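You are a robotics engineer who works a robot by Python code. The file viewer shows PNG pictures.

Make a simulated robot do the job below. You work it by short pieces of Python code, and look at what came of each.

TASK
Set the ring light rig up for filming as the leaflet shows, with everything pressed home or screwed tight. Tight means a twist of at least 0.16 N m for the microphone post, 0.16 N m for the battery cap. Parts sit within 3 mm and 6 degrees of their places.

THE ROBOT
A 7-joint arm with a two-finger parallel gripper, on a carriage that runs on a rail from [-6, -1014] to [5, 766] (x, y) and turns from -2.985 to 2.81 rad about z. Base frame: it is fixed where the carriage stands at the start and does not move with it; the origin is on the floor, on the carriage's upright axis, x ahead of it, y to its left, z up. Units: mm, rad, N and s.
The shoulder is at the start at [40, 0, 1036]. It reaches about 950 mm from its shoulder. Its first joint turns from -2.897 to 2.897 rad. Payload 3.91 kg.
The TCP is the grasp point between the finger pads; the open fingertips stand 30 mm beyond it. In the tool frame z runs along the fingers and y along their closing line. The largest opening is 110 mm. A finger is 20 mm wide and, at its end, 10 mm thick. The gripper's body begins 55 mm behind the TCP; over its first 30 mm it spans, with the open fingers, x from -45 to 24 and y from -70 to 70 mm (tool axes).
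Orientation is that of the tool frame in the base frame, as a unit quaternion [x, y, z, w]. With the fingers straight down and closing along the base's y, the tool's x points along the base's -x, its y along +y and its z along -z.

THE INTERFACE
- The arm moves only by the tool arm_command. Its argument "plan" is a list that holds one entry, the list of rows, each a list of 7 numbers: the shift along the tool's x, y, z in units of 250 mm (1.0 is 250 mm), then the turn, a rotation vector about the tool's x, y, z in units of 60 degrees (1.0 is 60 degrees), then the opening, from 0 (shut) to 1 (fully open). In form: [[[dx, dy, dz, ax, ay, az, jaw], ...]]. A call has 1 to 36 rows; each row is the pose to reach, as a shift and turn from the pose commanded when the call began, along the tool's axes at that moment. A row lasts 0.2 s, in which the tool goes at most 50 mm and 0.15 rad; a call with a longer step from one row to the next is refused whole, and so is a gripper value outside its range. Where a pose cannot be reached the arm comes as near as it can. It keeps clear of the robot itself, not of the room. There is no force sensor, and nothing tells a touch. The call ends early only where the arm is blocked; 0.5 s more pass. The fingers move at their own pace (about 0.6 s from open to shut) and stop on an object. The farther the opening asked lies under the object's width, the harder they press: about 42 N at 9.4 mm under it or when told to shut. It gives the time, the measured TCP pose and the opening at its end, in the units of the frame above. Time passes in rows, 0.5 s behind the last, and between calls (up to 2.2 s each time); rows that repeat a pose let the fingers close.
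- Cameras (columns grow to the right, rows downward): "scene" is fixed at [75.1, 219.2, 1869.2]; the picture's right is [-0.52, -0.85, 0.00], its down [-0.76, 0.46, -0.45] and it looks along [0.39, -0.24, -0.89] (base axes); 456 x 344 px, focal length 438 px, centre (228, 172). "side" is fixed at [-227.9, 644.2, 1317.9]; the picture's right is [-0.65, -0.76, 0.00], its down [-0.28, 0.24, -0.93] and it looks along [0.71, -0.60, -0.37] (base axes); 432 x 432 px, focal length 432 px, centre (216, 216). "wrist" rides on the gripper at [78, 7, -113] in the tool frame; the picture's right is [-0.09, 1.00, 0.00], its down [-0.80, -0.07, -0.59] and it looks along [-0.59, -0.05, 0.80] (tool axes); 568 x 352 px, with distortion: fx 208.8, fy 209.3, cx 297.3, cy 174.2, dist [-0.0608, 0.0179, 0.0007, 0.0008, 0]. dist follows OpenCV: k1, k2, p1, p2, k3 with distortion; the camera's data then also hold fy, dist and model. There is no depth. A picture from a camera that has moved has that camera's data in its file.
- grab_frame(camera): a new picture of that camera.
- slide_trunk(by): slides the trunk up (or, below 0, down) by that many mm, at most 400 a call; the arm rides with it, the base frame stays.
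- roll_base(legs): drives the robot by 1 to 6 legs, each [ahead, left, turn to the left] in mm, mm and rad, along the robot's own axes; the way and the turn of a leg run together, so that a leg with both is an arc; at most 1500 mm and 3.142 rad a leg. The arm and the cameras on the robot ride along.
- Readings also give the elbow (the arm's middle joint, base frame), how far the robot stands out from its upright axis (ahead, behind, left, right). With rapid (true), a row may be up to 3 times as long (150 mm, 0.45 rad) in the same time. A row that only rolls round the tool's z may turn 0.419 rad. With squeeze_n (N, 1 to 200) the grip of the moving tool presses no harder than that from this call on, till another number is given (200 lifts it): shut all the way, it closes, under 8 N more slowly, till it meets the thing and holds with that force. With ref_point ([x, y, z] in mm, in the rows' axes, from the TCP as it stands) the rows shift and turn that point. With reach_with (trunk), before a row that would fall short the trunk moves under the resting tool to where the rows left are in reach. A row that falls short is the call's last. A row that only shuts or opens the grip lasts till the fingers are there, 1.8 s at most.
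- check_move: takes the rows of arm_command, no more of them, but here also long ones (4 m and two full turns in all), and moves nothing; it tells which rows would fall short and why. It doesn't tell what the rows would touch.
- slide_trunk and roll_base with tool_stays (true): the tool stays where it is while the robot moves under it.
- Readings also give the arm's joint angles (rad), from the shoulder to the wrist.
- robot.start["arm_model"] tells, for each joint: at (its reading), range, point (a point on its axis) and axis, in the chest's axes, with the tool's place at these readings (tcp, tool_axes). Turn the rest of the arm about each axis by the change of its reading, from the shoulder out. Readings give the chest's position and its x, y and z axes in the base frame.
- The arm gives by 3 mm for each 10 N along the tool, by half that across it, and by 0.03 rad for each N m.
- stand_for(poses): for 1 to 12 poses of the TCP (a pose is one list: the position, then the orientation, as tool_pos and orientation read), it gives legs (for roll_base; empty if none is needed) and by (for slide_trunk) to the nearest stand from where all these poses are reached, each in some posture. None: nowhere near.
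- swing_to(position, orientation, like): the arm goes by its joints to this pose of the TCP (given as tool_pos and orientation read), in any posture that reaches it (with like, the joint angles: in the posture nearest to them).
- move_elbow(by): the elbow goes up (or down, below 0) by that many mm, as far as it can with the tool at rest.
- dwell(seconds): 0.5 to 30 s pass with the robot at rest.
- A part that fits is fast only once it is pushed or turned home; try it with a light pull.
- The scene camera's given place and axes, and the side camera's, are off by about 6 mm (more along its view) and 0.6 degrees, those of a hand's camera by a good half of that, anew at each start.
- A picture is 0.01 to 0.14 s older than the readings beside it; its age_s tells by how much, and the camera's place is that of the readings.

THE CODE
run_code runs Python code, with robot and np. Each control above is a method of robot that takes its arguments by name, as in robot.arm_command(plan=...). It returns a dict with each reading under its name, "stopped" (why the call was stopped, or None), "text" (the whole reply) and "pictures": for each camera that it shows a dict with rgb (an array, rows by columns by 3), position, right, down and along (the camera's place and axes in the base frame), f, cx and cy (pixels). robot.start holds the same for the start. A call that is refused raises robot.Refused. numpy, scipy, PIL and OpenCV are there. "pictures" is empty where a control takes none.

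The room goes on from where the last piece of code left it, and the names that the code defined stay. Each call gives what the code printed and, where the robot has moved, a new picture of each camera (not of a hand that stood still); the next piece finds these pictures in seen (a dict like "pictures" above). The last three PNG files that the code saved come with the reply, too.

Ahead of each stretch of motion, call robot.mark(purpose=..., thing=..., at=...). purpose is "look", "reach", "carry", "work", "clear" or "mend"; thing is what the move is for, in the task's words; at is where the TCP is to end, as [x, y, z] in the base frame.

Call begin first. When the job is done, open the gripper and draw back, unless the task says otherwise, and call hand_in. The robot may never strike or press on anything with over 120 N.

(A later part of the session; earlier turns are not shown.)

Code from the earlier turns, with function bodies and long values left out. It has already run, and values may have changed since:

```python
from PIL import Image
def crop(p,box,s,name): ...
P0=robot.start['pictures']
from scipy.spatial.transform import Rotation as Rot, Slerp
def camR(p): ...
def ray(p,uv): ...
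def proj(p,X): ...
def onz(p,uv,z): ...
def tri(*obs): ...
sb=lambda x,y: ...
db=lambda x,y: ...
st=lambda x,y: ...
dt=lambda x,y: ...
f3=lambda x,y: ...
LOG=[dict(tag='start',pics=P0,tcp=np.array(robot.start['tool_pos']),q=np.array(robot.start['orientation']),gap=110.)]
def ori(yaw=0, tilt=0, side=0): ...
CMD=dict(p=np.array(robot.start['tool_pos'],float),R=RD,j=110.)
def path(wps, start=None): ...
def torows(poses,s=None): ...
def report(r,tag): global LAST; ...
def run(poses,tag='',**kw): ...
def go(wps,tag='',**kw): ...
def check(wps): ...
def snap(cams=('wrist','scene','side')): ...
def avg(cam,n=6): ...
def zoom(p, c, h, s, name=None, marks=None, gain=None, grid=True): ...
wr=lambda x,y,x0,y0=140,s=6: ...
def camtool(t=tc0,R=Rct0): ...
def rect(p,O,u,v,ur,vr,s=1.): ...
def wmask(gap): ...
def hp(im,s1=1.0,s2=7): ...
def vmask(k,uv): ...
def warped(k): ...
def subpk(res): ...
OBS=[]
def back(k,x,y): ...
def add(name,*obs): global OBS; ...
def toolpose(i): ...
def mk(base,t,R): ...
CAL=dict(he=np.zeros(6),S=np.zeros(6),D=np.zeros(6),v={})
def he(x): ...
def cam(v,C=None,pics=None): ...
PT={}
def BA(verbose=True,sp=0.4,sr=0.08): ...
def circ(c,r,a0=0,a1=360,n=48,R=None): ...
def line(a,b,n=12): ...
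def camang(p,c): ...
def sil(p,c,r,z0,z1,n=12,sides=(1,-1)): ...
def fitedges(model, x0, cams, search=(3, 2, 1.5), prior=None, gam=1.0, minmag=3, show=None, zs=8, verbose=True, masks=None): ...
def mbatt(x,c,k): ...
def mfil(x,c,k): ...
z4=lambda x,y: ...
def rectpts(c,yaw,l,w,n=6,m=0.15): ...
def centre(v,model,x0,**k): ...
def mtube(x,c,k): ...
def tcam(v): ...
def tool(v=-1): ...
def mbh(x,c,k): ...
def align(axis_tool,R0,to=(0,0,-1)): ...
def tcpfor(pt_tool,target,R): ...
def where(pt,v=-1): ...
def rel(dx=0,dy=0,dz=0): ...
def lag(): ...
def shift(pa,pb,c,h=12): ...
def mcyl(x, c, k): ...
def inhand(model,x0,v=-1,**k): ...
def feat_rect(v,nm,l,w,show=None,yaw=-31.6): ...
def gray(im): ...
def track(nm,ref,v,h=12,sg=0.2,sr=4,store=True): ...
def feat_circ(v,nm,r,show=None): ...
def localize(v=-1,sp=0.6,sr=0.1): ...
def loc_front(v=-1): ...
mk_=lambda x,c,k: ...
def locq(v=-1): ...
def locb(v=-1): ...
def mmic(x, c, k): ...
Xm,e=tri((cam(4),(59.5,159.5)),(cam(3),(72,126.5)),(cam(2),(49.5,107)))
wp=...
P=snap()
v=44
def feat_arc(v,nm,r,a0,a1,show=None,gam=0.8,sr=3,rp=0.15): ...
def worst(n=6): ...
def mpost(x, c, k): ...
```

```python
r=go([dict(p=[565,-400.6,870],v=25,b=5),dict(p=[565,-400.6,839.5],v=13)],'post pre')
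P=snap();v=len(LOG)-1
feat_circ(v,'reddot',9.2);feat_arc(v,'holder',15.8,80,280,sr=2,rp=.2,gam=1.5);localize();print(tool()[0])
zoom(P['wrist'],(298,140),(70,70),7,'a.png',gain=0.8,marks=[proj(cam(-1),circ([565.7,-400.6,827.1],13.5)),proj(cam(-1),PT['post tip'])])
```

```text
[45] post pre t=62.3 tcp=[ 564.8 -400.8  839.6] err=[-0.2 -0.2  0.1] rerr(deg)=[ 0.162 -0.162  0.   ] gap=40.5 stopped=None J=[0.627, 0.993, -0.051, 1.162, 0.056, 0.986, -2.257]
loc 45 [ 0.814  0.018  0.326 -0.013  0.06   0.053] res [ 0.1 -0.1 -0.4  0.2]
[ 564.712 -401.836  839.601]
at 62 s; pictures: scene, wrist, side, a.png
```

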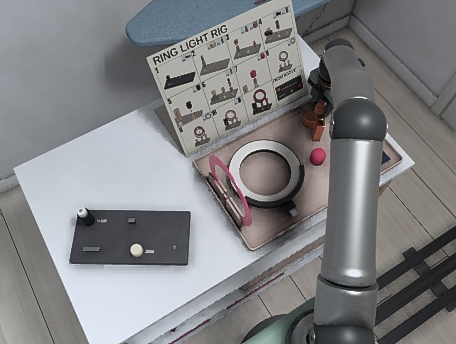

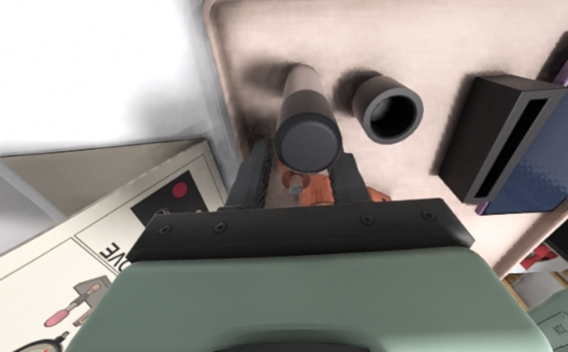

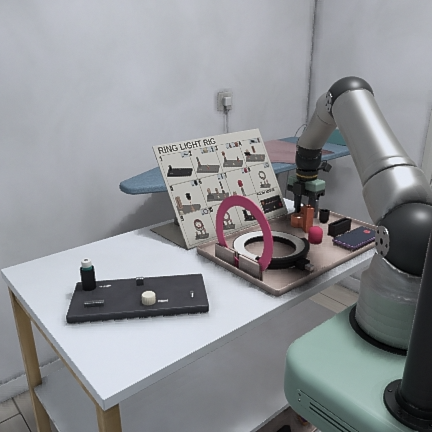

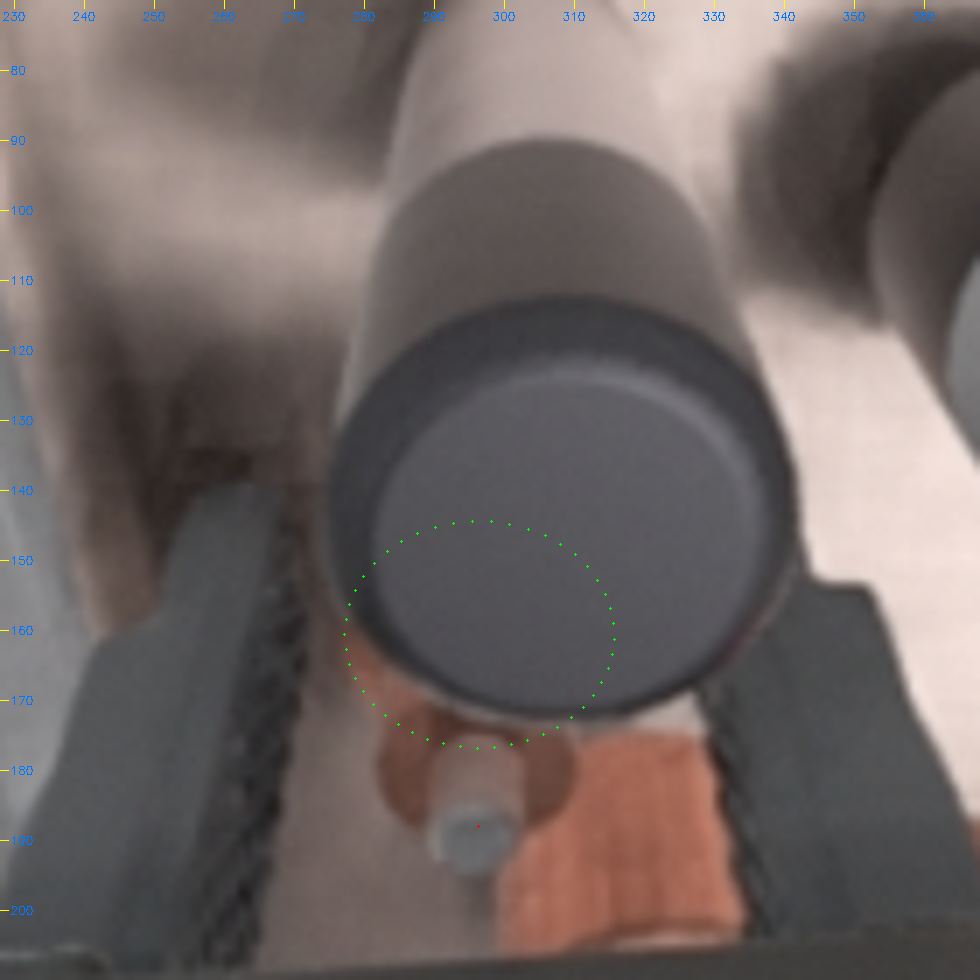

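```python
add('post tip',(45,(295.8,189.8),.3))
p=rel(0.7,1.2,0)
r=run([(p,CMD['R'],40),(p,CMD['R'],0)],'post grip',squeeze_n=16)
P=snap();v=len(LOG)-1
feat_circ(v,'reddot',9.2);feat_arc(v,'holder',15.8,80,280,sr=2,rp=.2,gam=1.5);localize();print(tool()[0])
zoom(P['wrist'],(298,160),(50,50),9,'a.png',gain=0.8)
```

```text
[46] post grip t=63.5 tcp=[ 565.5 -400.   838.7] err=[-0.2 -0.6 -0.8] rerr(deg)=[ 0.162 -0.162  0.   ] gap=26.3 stopped=None J=[0.625, 0.993, -0.051, 1.164, 0.056, 0.983, -2.255]
loc 46 [ 0.263  0.011  0.101 -0.004  0.02   0.018] res [ 0.  -0.  -0.2  0.1]
[ 565.266 -400.762  838.748]
at 64 s; pictures: scene, wrist, side, a.png
```

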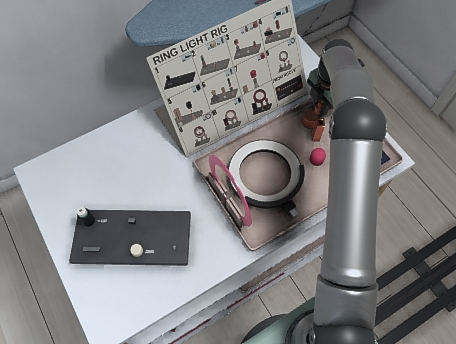

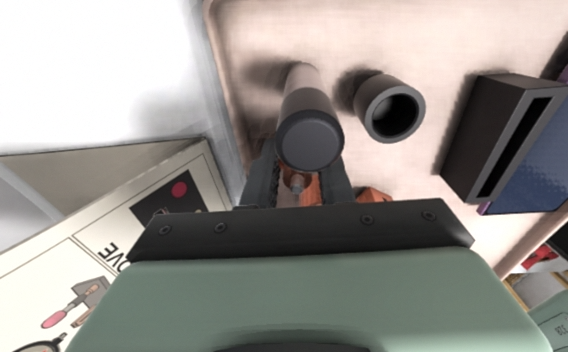

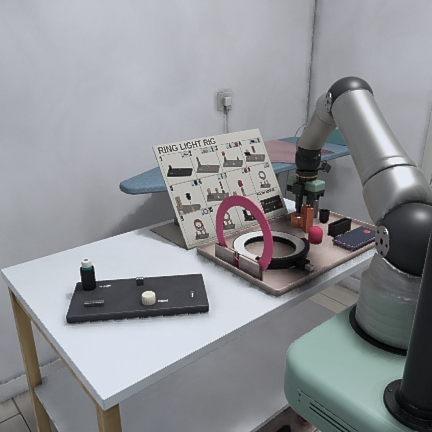

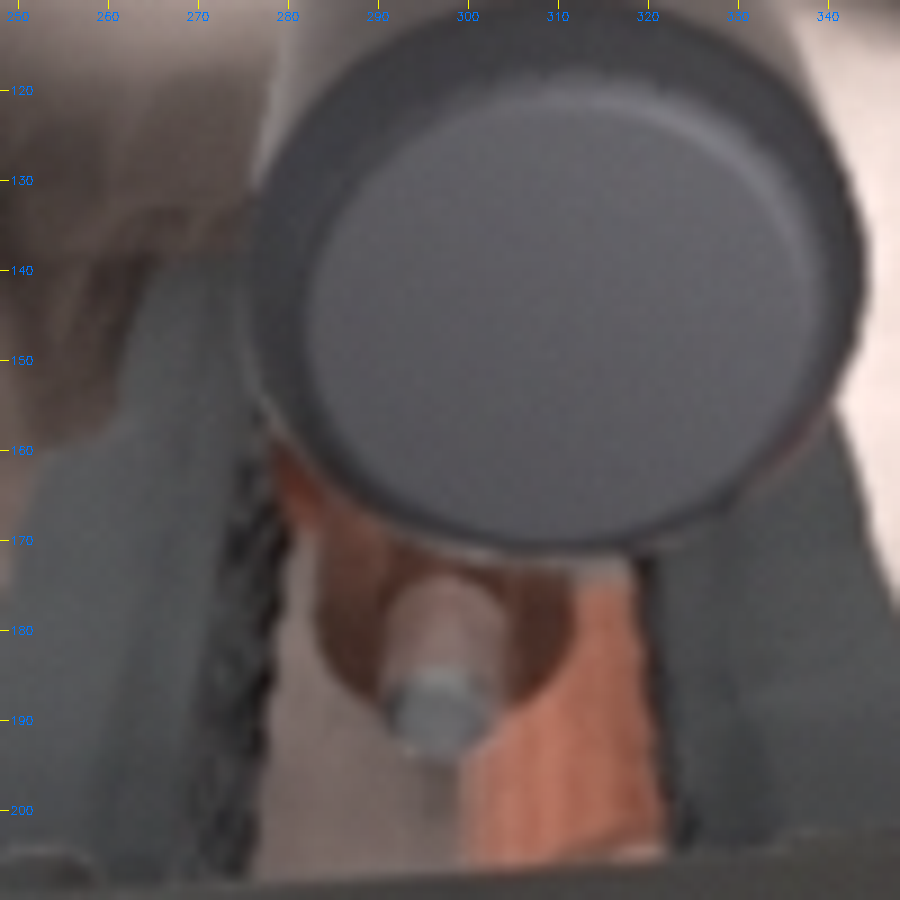

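```python
wp=[dict(p=[565.7,-399.5,985],v=30,b=40),dict(p=[530,-250,1075],R=ori(110),b=70),dict(p=[440,95,1075],R=ori(165),b=70),dict(p=[417,159,990],R=ori(178),b=30),dict(p=[417,159,922],R=ori(184),v=25)]
check(wp)
robot.mark(purpose='carry',thing='microphone post',at=[417,159,858])
r=go(wp,'stud hover')
P=snap();print(r['text'])
zoom(P['wrist'],(284,110),(180,110),4,'a.png',gain=0.8,marks=[proj(cam(-1),np.array([PT[k] for k in('stud','DIM','pin','tab')]))])
```

```text
every row is in reach
[47] stud hover t=68.4 tcp=[416.4 162.  921.1] err=[-0.6  3.  -0.9] rerr(deg)=[-0.119  0.111 -0.101] gap=26.3 stopped=None J=[-0.014, 0.353, 0.449, 2.145, -0.237, 0.691, -2.588]
t: 68.4
tool_pos: [416.4, 162.0, 921.1]
orientation: [0.999, 0.034, -0.001, 0.001]
finger_gap: 26.3
joint angles: [-0.014, 0.353, 0.449, 2.145, -0.237, 0.691, -2.588]
elbow: [200.7, 19.2, 1380.2]
joints allow a turn about the tool's z of: [6.283, -1.222]
trunk travel left (down, up): [-481.0, 109.0]
robot x, y, heading: [-2.9, 0.7, 0.001]
stands out: [520.0, 209.0, 977.0, 1225.0]
chest position: [0.3, -0.3, 1035.3]
chest axes: [[1.0, 0.0, 0.0002], [0.0, 1.0, 0.0], [-0.0002, 0.0, 1.0]]
at 68 s; pictures: scene, wrist, side, a.png
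```

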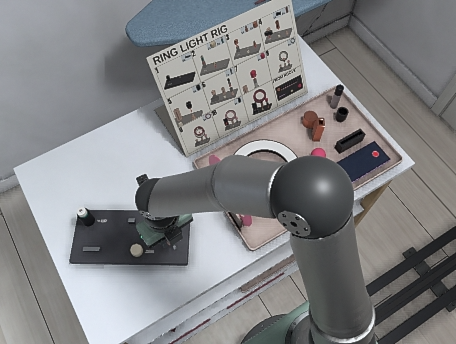

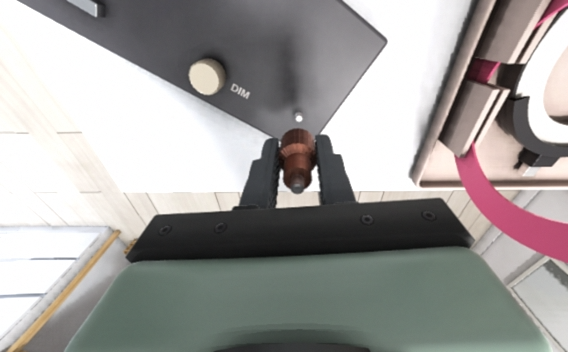

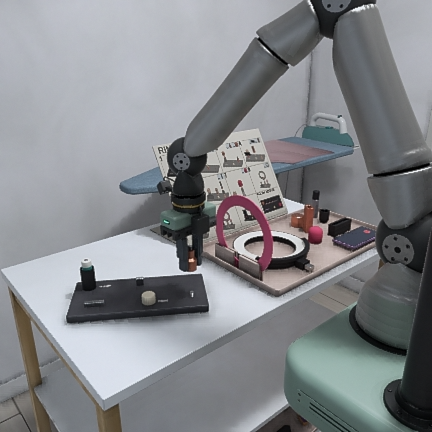

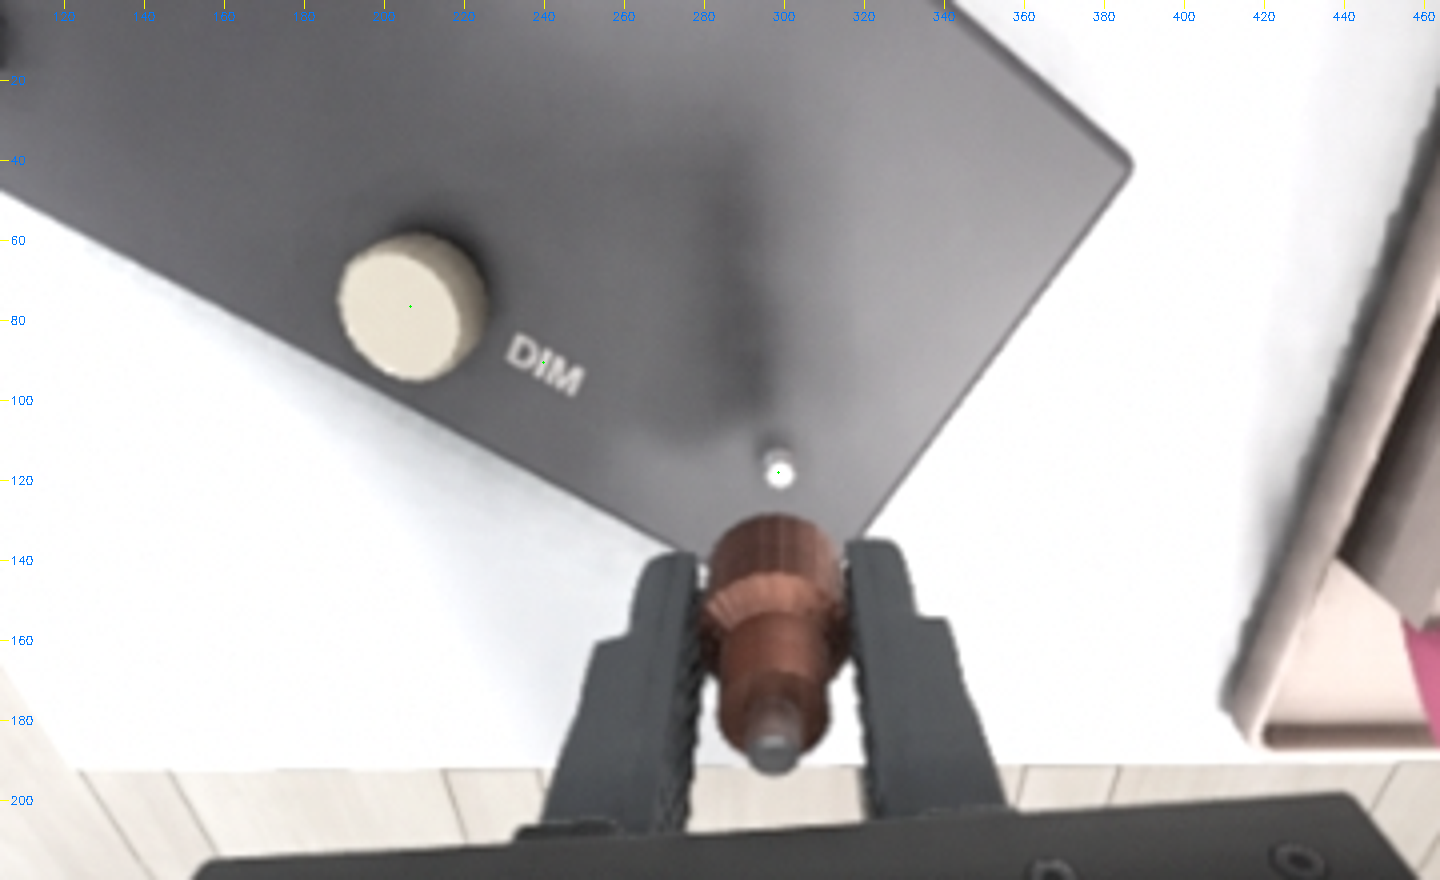

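```python
v=47
print(track('DIM',19,v,(11,13)),feat_circ(v,'stud',3.0,'b.png'))
BA(False);print(CAL['he'],CAL['v'][47],{k:PT[k] for k in('stud','pin','DIM','+','tab','rail')});worst()
PT['knob']=np.array([457.6,242.6,838.2]);print('knob',feat_arc(v,'knob',13.6,0,350,gam=1))
print('tool',tool()[0])
mph=lambda x,c,k:[circ([x[0],x[1],35.5],x[2],-65,65,18),circ([x[3],x[4],-7],x[5],100,150,6),circ([x[3],x[4],-7],x[5],210,260,6)]
xp=inhand(mph,[0,0,13.3,0,0,8],prior=[2,2,0.2,2,2,1],show='a.png',gam=0.8)
print('tip',onz(tcam(47),(297.3,188.8),-18.5), 'at grip',onz(tcam(46),(297.1,189.6),-18.5))
```

```text
(array([-1.013, -0.479]), 0.98) [416.353 158.695   3.195]
[ 0.268  0.588  1.393  0.083  0.139 -0.196] [ 0.286  0.386  0.068  0.027 -0.021 -0.008] {'stud': array([416.866, 159.129, 830.983]), 'pin': array([457.872, 242.458, 829.617]), 'DIM': array([441.712, 216.958, 819.229]), '+': array([581.423, 290.66 , 819.627]), 'tab': array([531.694, 218.599, 836.727]), 'rail': array([519.723, 335.726, 828.977])}
[(1.0, 'post tip', 4), (0.92, 'plate FL', 'S'), (0.74, 'tube top', 'S'), (0.63, 'stud', 'S'), (0.59, 'post tip', 44), (0.53, 'pole top', 'D')]
knob [457.753 242.492  13.068]
tool [417.336 160.575 920.896]
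fit [ 0.175 -0.109 13.231 -2.121 -0.401  8.918] sd [0.239 0.141 0.202 0.337 0.08  0.183] n [29] med px 0.06
tip [  0.144  -0.284 -18.5  ] at grip [ -0.452  -0.452 -18.5  ]
at 68 s; pictures: b.png, a.png
```

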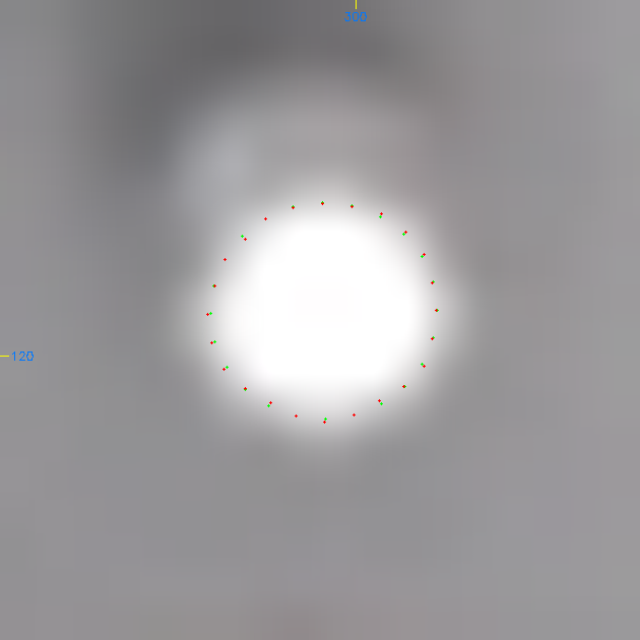

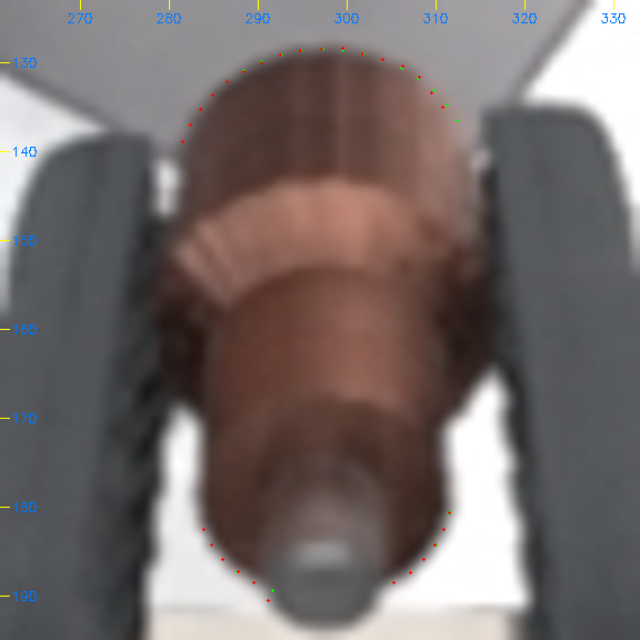

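```python
pb=np.array([0.15,-0.1,35.5]);STUD=np.array([416.8,159.1,831.])
add('knob',(47,proj(cam(47),[457.753,242.492,838.2]),.25));PT['knob']=np.array([457.753,242.492,838.2])
def locs(v=-1):
    if v<0:v+=len(LOG)
    c=cam(v);m=wmask(LOG[v]['gap'])
    def vis(X,r):
        u=proj(c,circ(X,r,n=12))
        return (u[:,0]>2).all() and (u[:,0]<565).all() and (u[:,1]>2).all() and (u[:,1]<349).all() and m[u[:,1].astype(int),u[:,0].astype(int)].all()
    if vis(PT['DIM'],11): track('DIM',47,v,(11,13))
    if vis(PT['knob'],14): feat_arc(v,'knob',13.1,0,350,gam=1)
    if vis(PT['rail'],20): feat_rect(v,'rail',39.8,9.6)
    if vis(PT['tab'],10): feat_rect(v,'tab',15.4,9.5)
    if vis(PT['+'],7): track('+',7,v,6)
    if any(o[1]==v for o in OBS): localize(v)
r=go([dict(p=[416.7,158.3,885],v=20,b=3),dict(p=[416.7,158.3,869.7],v=6)],'stud tip')
P=snap();locs();print(where(pb))
```

```text
[48] stud tip t=69.8 tcp=[416.4 159.2 868.6] err=[-0.3  0.9 -1.1] rerr(deg)=[-0.119  0.111 -0.101] gap=26.3 stopped=None J=[-0.059, 0.463, 0.393, 2.176, -0.328, 0.562, -2.515]
loc 48 [ 0.007 -0.158 -0.175 -0.002 -0.021  0.024] res [ 0.1 -1.  -0.   1.1]
[417.154 158.123 833.388]
at 70 s; pictures: scene, wrist, side
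```

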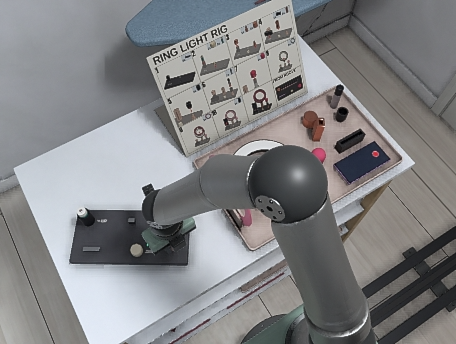

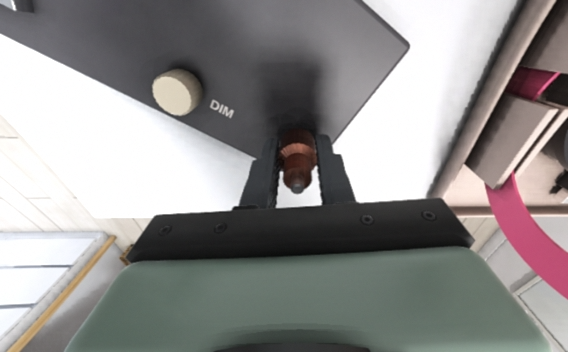

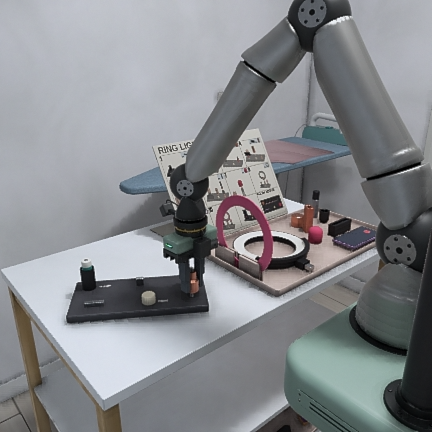

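```python
r=go([dict(p=rel(-0.3,0.9,-0.6),v=3),dict(p=rel(-0.3,0.9,-7),v=2.2)],'stud on')
P=snap();locs();print(where(pb))
```

```text
[49] stud on t=70.8 tcp=[416.5 159.1 862.5] err=[ 0.1 -0.1 -0.2] rerr(deg)=[-0.119  0.111 -0.101] gap=26.3 stopped=None J=[-0.07, 0.478, 0.386, 2.176, -0.34, 0.546, -2.503]
loc 49 [ 1.088  0.631 -0.483  0.009 -0.036  0.007] res [-0.7 -1.6  0.5  1.1]
[417.465 158.938 826.542]
at 71 s; pictures: scene, wrist, side
```

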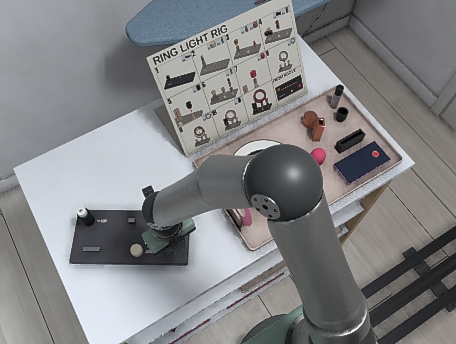

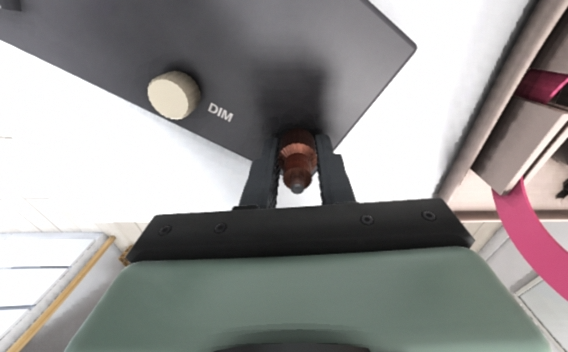

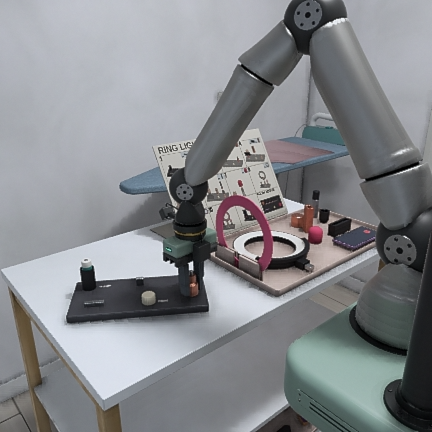

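```python
r=go([dict(p=rel(0,0,-6.5),v=2.5)],'stud thread')
P=snap();locs();print(where(pb));print(r['text'])
PS=[P]
```

```text
[50] stud thread t=71.6 tcp=[416.1 159.6 859.6] err=[-0.3  0.4  3.4] rerr(deg)=[-0.004  0.115 -0.101] gap=26.3 stopped=None J=[-0.073, 0.483, 0.382, 2.178, -0.346, 0.538, -2.498]
loc 50 [ 0.409  0.567 -0.28   0.013 -0.032  0.024] res [-0.5 -1.5  0.3  1.3]
[416.853 159.12  824.196]
t: 71.6
tool_pos: [416.1, 159.6, 859.6]
orientation: [0.999, 0.034, -0.001, 0.0]
finger_gap: 26.3
joint angles: [-0.073, 0.483, 0.382, 2.178, -0.346, 0.538, -2.498]
elbow: [245.6, 31.1, 1355.1]
joints allow a turn about the tool's z of: [6.283, -1.222]
trunk travel left (down, up): [-481.0, 109.0]
robot x, y, heading: [-2.9, 0.7, 0.001]
stands out: [519.0, 209.0, 977.0, 1225.0]
chest position: [0.1, -0.5, 1035.4]
chest axes: [[1.0, 0.0, 0.0004], [0.0, 1.0, 0.0002], [-0.0004, -0.0002, 1.0]]
at 72 s; pictures: scene, wrist, side
```

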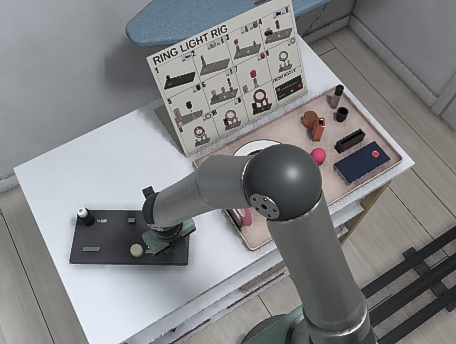

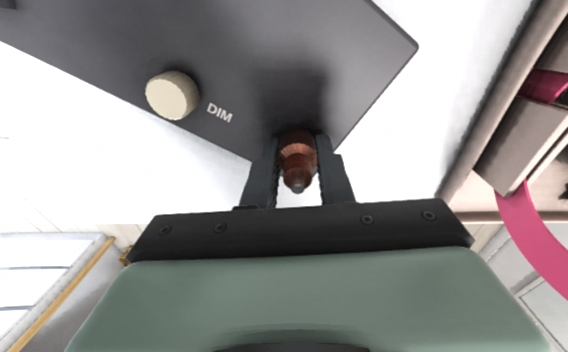

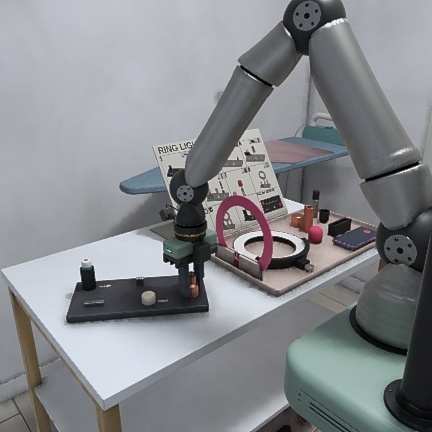

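```python
def roll(deg,step=0.3,tag='roll',**kw):
    n=int(np.ceil(abs(np.radians(deg))/step))
    return run([(CMD['p'],CMD['R']*Rot.from_rotvec([0,0,np.radians(deg)*(i+1)/n]),CMD['j']) for i in range(n)],tag,**kw)
robot.mark(purpose='work',thing='microphone post',at=[416.5,159,855])
r=roll(170)
P=snap();locs();print(where(pb));PS.append(P)
Image.fromarray(np.hstack([zoom(p['wrist'],(298,160),(30,40),9,gain=0.7) for p in PS])).save('a.png')
```

```text
[51] roll t=74.0 tcp=[416.6 160.4 859.6] err=[0.2 1.2 3.4] rerr(deg)=[ 0.142 -0.214  0.136] gap=26.3 stopped=None J=[-0.721, 0.483, -0.372, 2.18, 0.342, 0.527, -0.155]
[416.741 160.21  823.681]
at 74 s; pictures: scene, wrist, side, a.png
```

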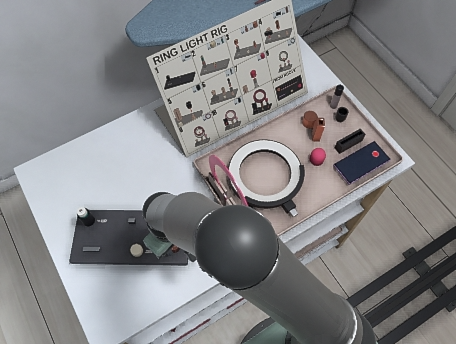

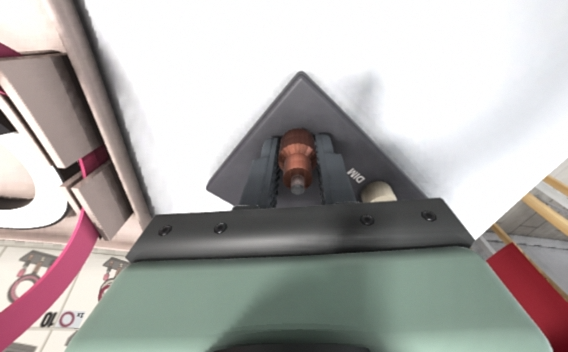

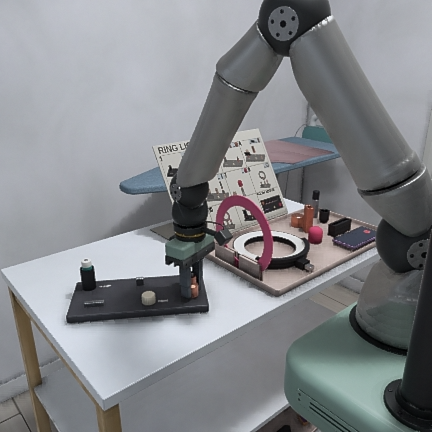

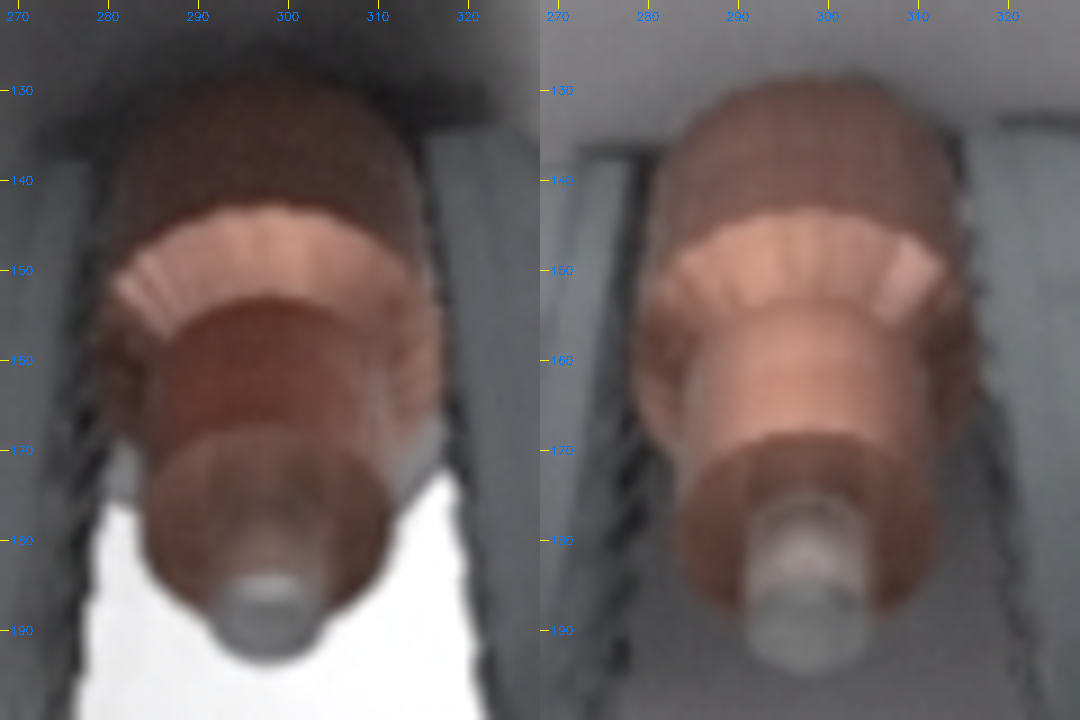

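```python
print(track('DIM',19,51,(8,11)));localize(51);print(where(pb,51))
r=roll(170)
P=snap();locs();print(where(pb));PS.append(P);print(r['text'])
Image.fromarray(np.hstack([zoom(p['wrist'],(298,160),(25,40),9,gain=0.7) for p in PS])).save('a.png')
Image.fromarray(np.hstack([zoom(p['side'],(192,285),(16,20),12,gain=0.7) for p in PS])).save('b.png')
```

```text
(array([0.311, 1.134]), 0.98)
loc 51 [-0.007 -0.866 -0.349 -0.023  0.004 -0.008] res [-0.4 -0.1]
[416.731 159.33  823.332]
[52] roll t=76.4 tcp=[416.8 158.9 857.4] err=[ 0.4 -0.3  1.2] rerr(deg)=[ 0.16  -0.2    0.013] gap=26.3 stopped=None J=[-1.257, 0.764, -1.054, 2.182, 0.993, 0.803, 2.26]
loc 52 [-0.301  1.182 -0.134  0.023 -0.012  0.035] res [-0.5 -0.8  0.2  0.8]
[416.93  159.281 822.258]
t: 76.4
tool_pos: [416.8, 158.9, 857.4]
orientation: [0.978, 0.208, 0.002, -0.001]
finger_gap: 26.3
joint angles: [-1.257, 0.764, -1.054, 2.182, 0.993, 0.803, 2.26]
elbow: [159.7, 253.0, 1298.4]
joints allow a turn about the tool's z of: [0.873, -6.283]
trunk travel left (down, up): [-481.0, 109.0]
robot x, y, heading: [-2.9, 0.7, 0.001]
stands out: [515.0, 209.0, 977.0, 1225.0]
chest position: [0.5, -0.3, 1037.0]
chest axes: [[1.0, 0.0, 0.0003], [0.0, 1.0, 0.0], [-0.0003, 0.0, 1.0]]
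at 76 s; pictures: scene, wrist, side, a.png, b.png
```

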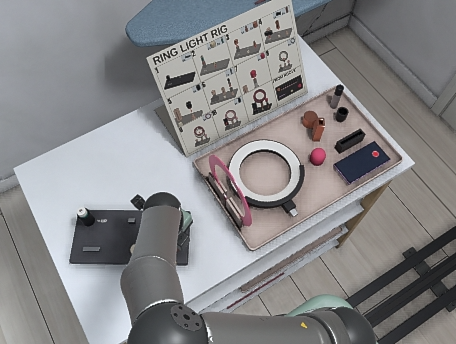

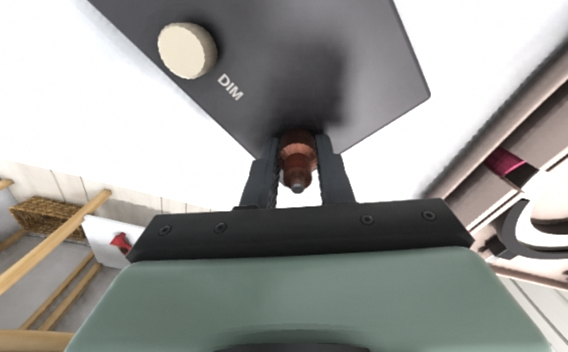

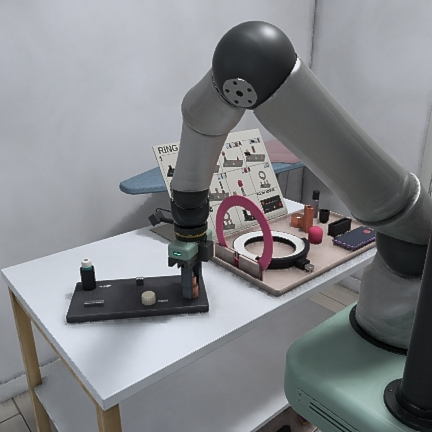

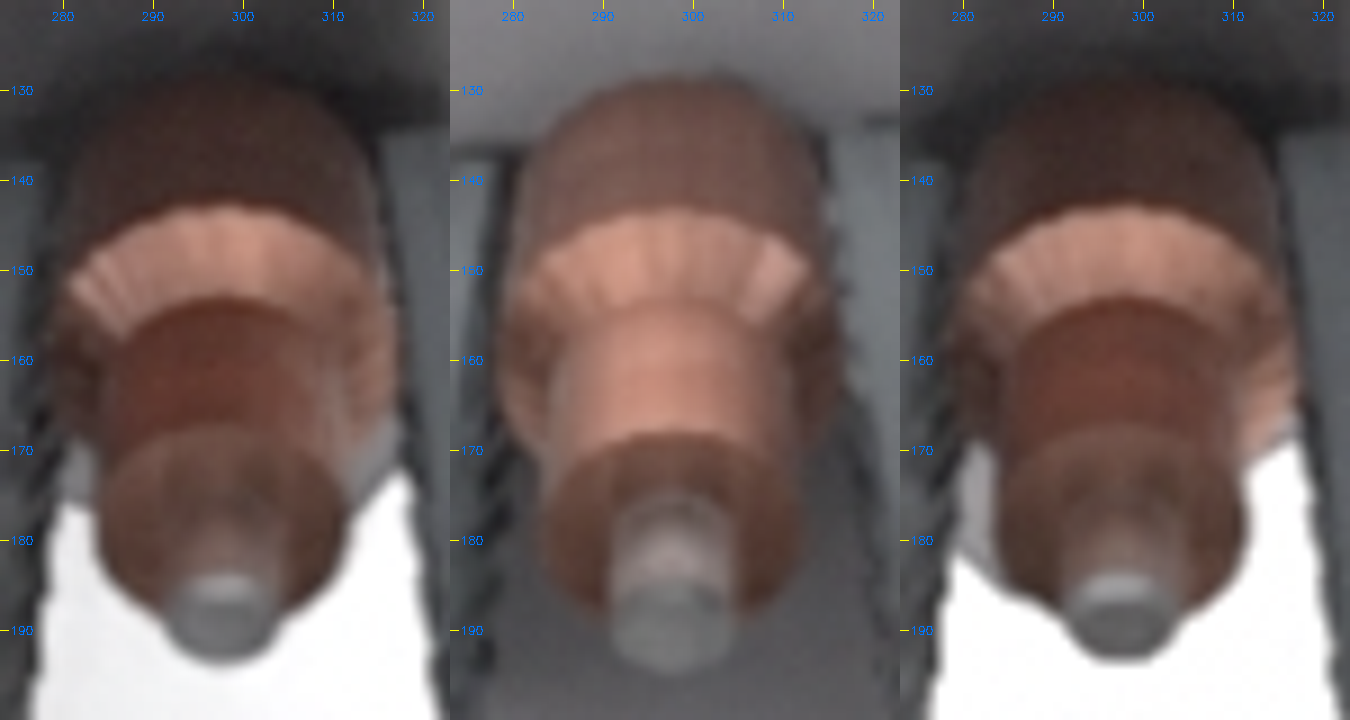

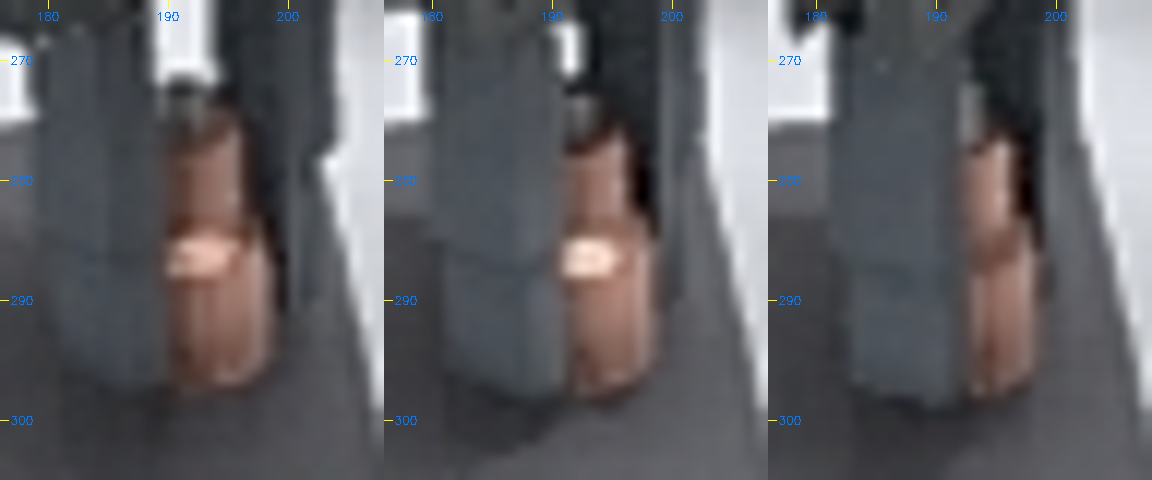

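```python
def rollposes(deg,p,R,j,step=0.3,dz=0):
    a=np.radians(deg);out=[];a0=0
    if dz: a0=np.sign(a)*0.13;p=p+[0,0,dz];out.append((p,R*Rot.from_rotvec([0,0,a0]),j))
    n=int(np.ceil(abs(a-a0)/step))
    return out+[(p,R*Rot.from_rotvec([0,0,a0+(a-a0)*(i+1)/n]),j) for i in range(n)]
def torows(poses,s=None):
    s=s or CMD;rows=[];prev=np.zeros(3)
    for p,R,j in poses:
        rv=(s['R'].inv()*R).as_rotvec();n=np.linalg.norm(rv)
        if np.linalg.norm(prev)>2.5:
            u=rv/n if n>1e-6 else prev/np.linalg.norm(prev)
            c=[u*(n+2*np.pi*k) for k in(-2,-1,0,1)];rv=min(c,key=lambda q:np.linalg.norm(q-prev))
        prev=rv
        rows.append([*map(float,s['R'].inv().apply(p-s['p'])/250),*map(float,rv/(np.pi/3)),float(np.clip(j/110,0,1))])
    return rows
p=rel(0.3,0,1.5)
ps=[(p,CMD['R'],46),(p,CMD['R'],46)]+rollposes(-350,p,CMD['R'],46,step=0.4)
r=run(ps,'rewind')
P=snap();locs();print(where(pb));print(r['text'].split('\n')[6])
```

```text
[53] rewind t=80.5 tcp=[418.2 159.3 859.8] err=[1.5 0.1 2.1] rerr(deg)=[ 0.014 -0.114  0.136] gap=46.4 stopped=None J=[-0.056, 0.489, 0.396, 2.178, -0.365, 0.534, -2.66]
loc 53 [-0.252 -0.156 -0.544 -0.005 -0.011  0.023] res [-0.4 -1.   0.5  1. ]
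[418.397 158.307 822.861]
joints allow a turn about the tool's z of: [6.283, -1.047]
at 80 s; pictures: scene, wrist, side
```

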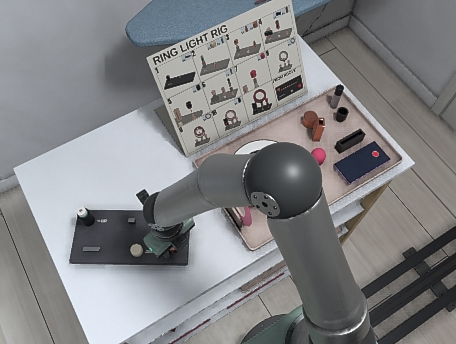

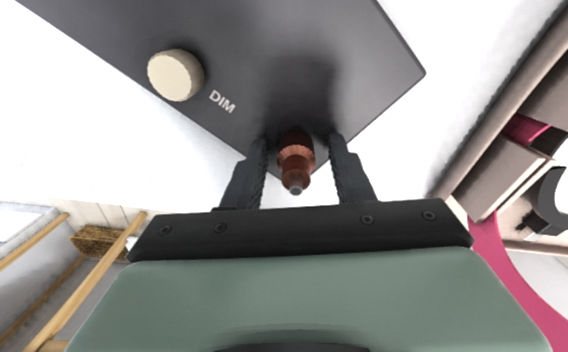

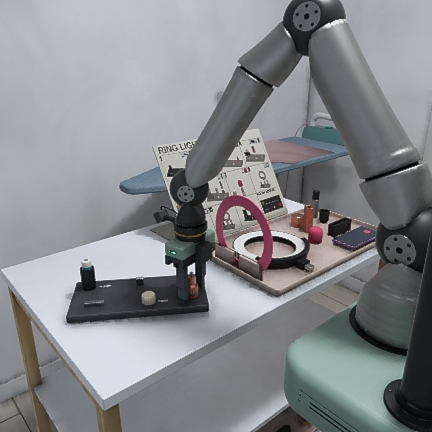

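```python
p=rel(-1.0,0.3,0)
r=run([(p,CMD['R'],36),(p,CMD['R'],0)],'post regrip')
P=snap();locs();print(where(pb))
mph=lambda x,c,k:[circ([x[0],x[1],11.5+x[2]],13.2,-50,50,18)]
for v in(47,50,51,52,len(LOG)-1): print(v,inhand(mph,[0,0,0],v=v,prior=[2,2,0.01],gam=0.8,verbose=False))
PS=[P]
```

```text
[54] post regrip t=81.8 tcp=[415.8 160.1 858.1] err=[0.1 0.6 0.4] rerr(deg)=[ 0.128 -0.1    0.136] gap=25.9 stopped=None J=[-0.058, 0.489, 0.398, 2.182, -0.365, 0.532, -2.66]
loc 54 [ 0.075  0.149 -0.308  0.005 -0.025  0.028] res [-0.1 -1.3  0.1  1.2]
[417.082 159.335 822.663]
47 [ 0.445 -0.374  0.   ]
50 [ 0.623 -0.065 -0.   ]
51 [ 0.411 -0.042 -0.   ]
52 [ 0.616 -0.039  0.   ]
54 [ 0.427 -0.125  0.   ]
at 82 s; pictures: scene, wrist, side
```

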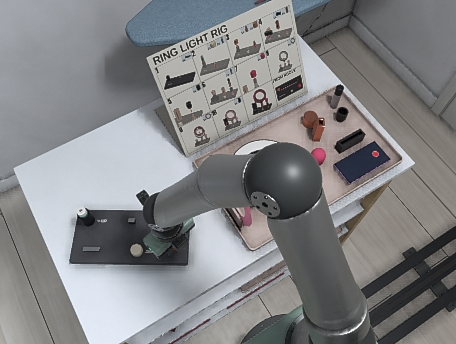

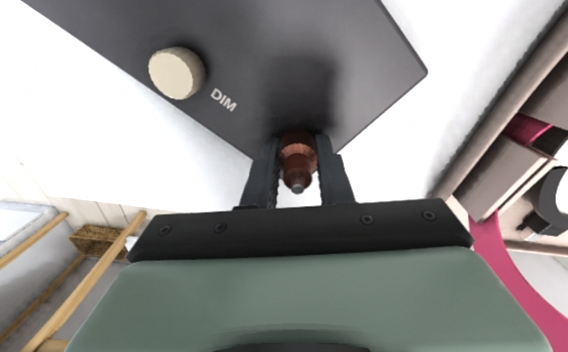

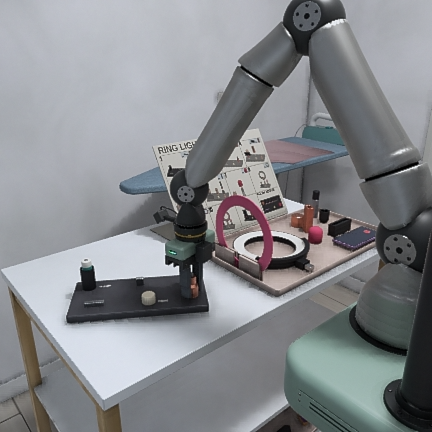

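```python
def yawlag(v=-1):
    p,R=tool(v);return np.degrees((R*LOG[v]['cmd']['R'].inv()).as_rotvec())[2]
CMD_p=rel(0.6,-0.3,0)
r=run(rollposes(170,CMD_p,CMD['R'],0,dz=-1.6),'turn')
P=snap();print(track('DIM',19,-1,(8,11)));localize();print(where(pb),'yaw lag',yawlag());PS.append(P)
```

```text
[55] turn t=84.4 tcp=[415.9 160.1 858. ] err=[-0.4  0.9  1.9] rerr(deg)=[ 0.048 -0.224  0.125] gap=25.9 stopped=None J=[-0.71, 0.483, -0.356, 2.182, 0.33, 0.52, -0.318]
track fail DIM 55 (np.float64(10.192095056176186), np.float64(8.757529526948929), np.float32(0.48058492))
None
Traceback (most recent call last):
  File "code69", line 6, in <module>
    P=snap();print(track('DIM',19,-1,(8,11)));localize();print(where(pb),'yaw lag',yawlag());PS.append(P)
                                              ~~~~~~~~^^
  File "code35", line 22, in localize
    s=least_squares(res,np.zeros(6),loss='soft_l1',f_scale=2);CAL['v'][v]=s.x;print('loc',v,s.x,'res',s.fun[:-6].round(1))
  File "code35", line 21, in res
    C=dict(CAL,v={v:d});return np.r_[((np.atleast_2d(proj(cam(v,C),X))-uv)/sg).ravel(),d/[sp,sp,sp,sr,sr,sr]]
                                                     ~~~~^^^^^^^^^^^^
  File "code4", line 14, in proj
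    X=np.atleast_2d(np.array(X,float)); c=(X-np.array(p['position']))@camR(p).T
                                           ~^~~~~~~~~~~~~~~~~~~~~~~~
ValueError: operands could not be broadcast together with shapes (1,0) (3,)
at 84 s; pictures: scene, wrist, side
```

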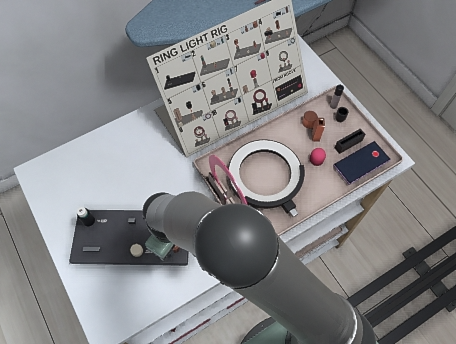

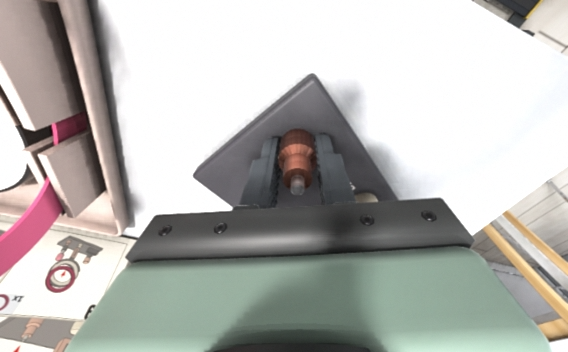

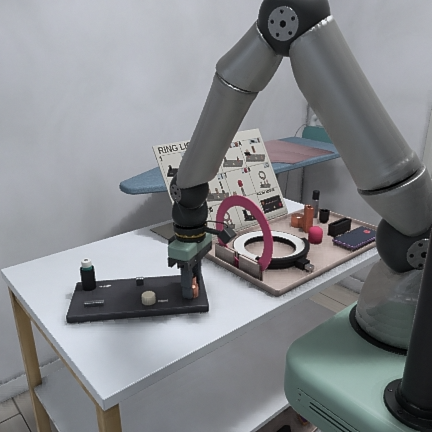

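```python
print(where(pb),'yaw lag',yawlag());PS.append(P)
print(inhand(mph,[0,0,0],prior=[2,2,0.01],gam=0.8,verbose=False))
Image.fromarray(np.hstack([zoom(p['wrist'],(298,160),(25,40),10,gain=0.7) for p in [LOG[51]['pics']]+PS])).save('a.png')
print('plate',shift(P0['side'],P['side'],(100,310),(35,14)),shift(P0['scene'],P['scene'],(95,250),(30,18)))
```

```text
[416.23  159.6   822.028] yaw lag 0.19822420036464816
[ 0.168 -0.192 -0.   ]
plate [0.352 0.073 0.921] [0.114 0.255 0.961]
at 84 s; pictures: a.png
```

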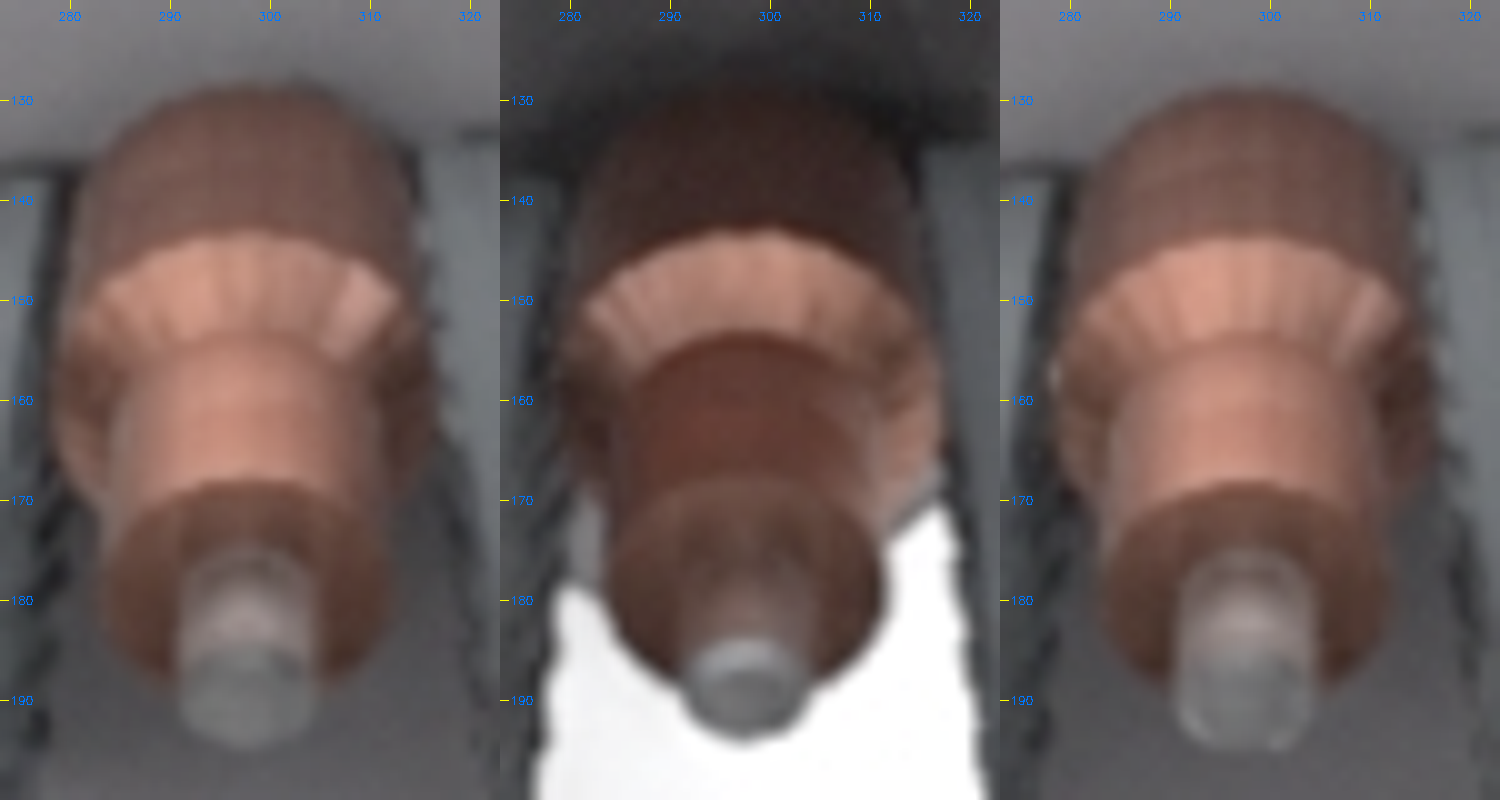

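```python
r=run(rollposes(90,CMD['p'],CMD['R'],0,dz=-0.5),'turn')
P=snap();locs();print(where(pb),'yaw lag',yawlag());PS.append(P)
if yawlag()<0.45:
    r=run(rollposes(90,CMD['p'],CMD['R'],0,dz=-0.5),'turn')
    P=snap();locs();print(where(pb),'yaw lag',yawlag());PS.append(P)
print(r['text'].split('\n')[6])
Image.fromarray(np.hstack([zoom(p['wrist'],(298,160),(25,40),7,gain=0.7) for p in PS])).save('a.png')
```

```text
[56] turn t=86.2 tcp=[415.9 159.7 857.6] err=[-0.4  0.5  2. ] rerr(deg)=[0.062 0.096 0.082] gap=25.9 stopped=None J=[-1.023, 0.586, -0.738, 2.178, 0.691, 0.627, 0.934]
loc 56 [ 0.332  0.017 -0.022 -0.013 -0.036 -0.092] res [ 1.7  0.4 -0.9 -1.7 -0.6  1.5]
[416.387 159.538 821.75 ] yaw lag 0.041619106426078016
[57] turn t=87.7 tcp=[416.4 159.1 856.8] err=[ 0.1 -0.1  1.7] rerr(deg)=[0.2   0.16  0.238] gap=25.9 stopped=None J=[-1.255, 0.771, -1.056, 2.176, 0.995, 0.813, 2.255]
loc 57 [-0.348  1.126 -0.135  0.024 -0.023  0.051] res [-0.3 -1.3 -0.   1.3]
[416.844 159.435 821.167] yaw lag 0.2526575541452939
joints allow a turn about the tool's z of: [0.873, -6.283]
at 88 s; pictures: scene, wrist, side, a.png
```

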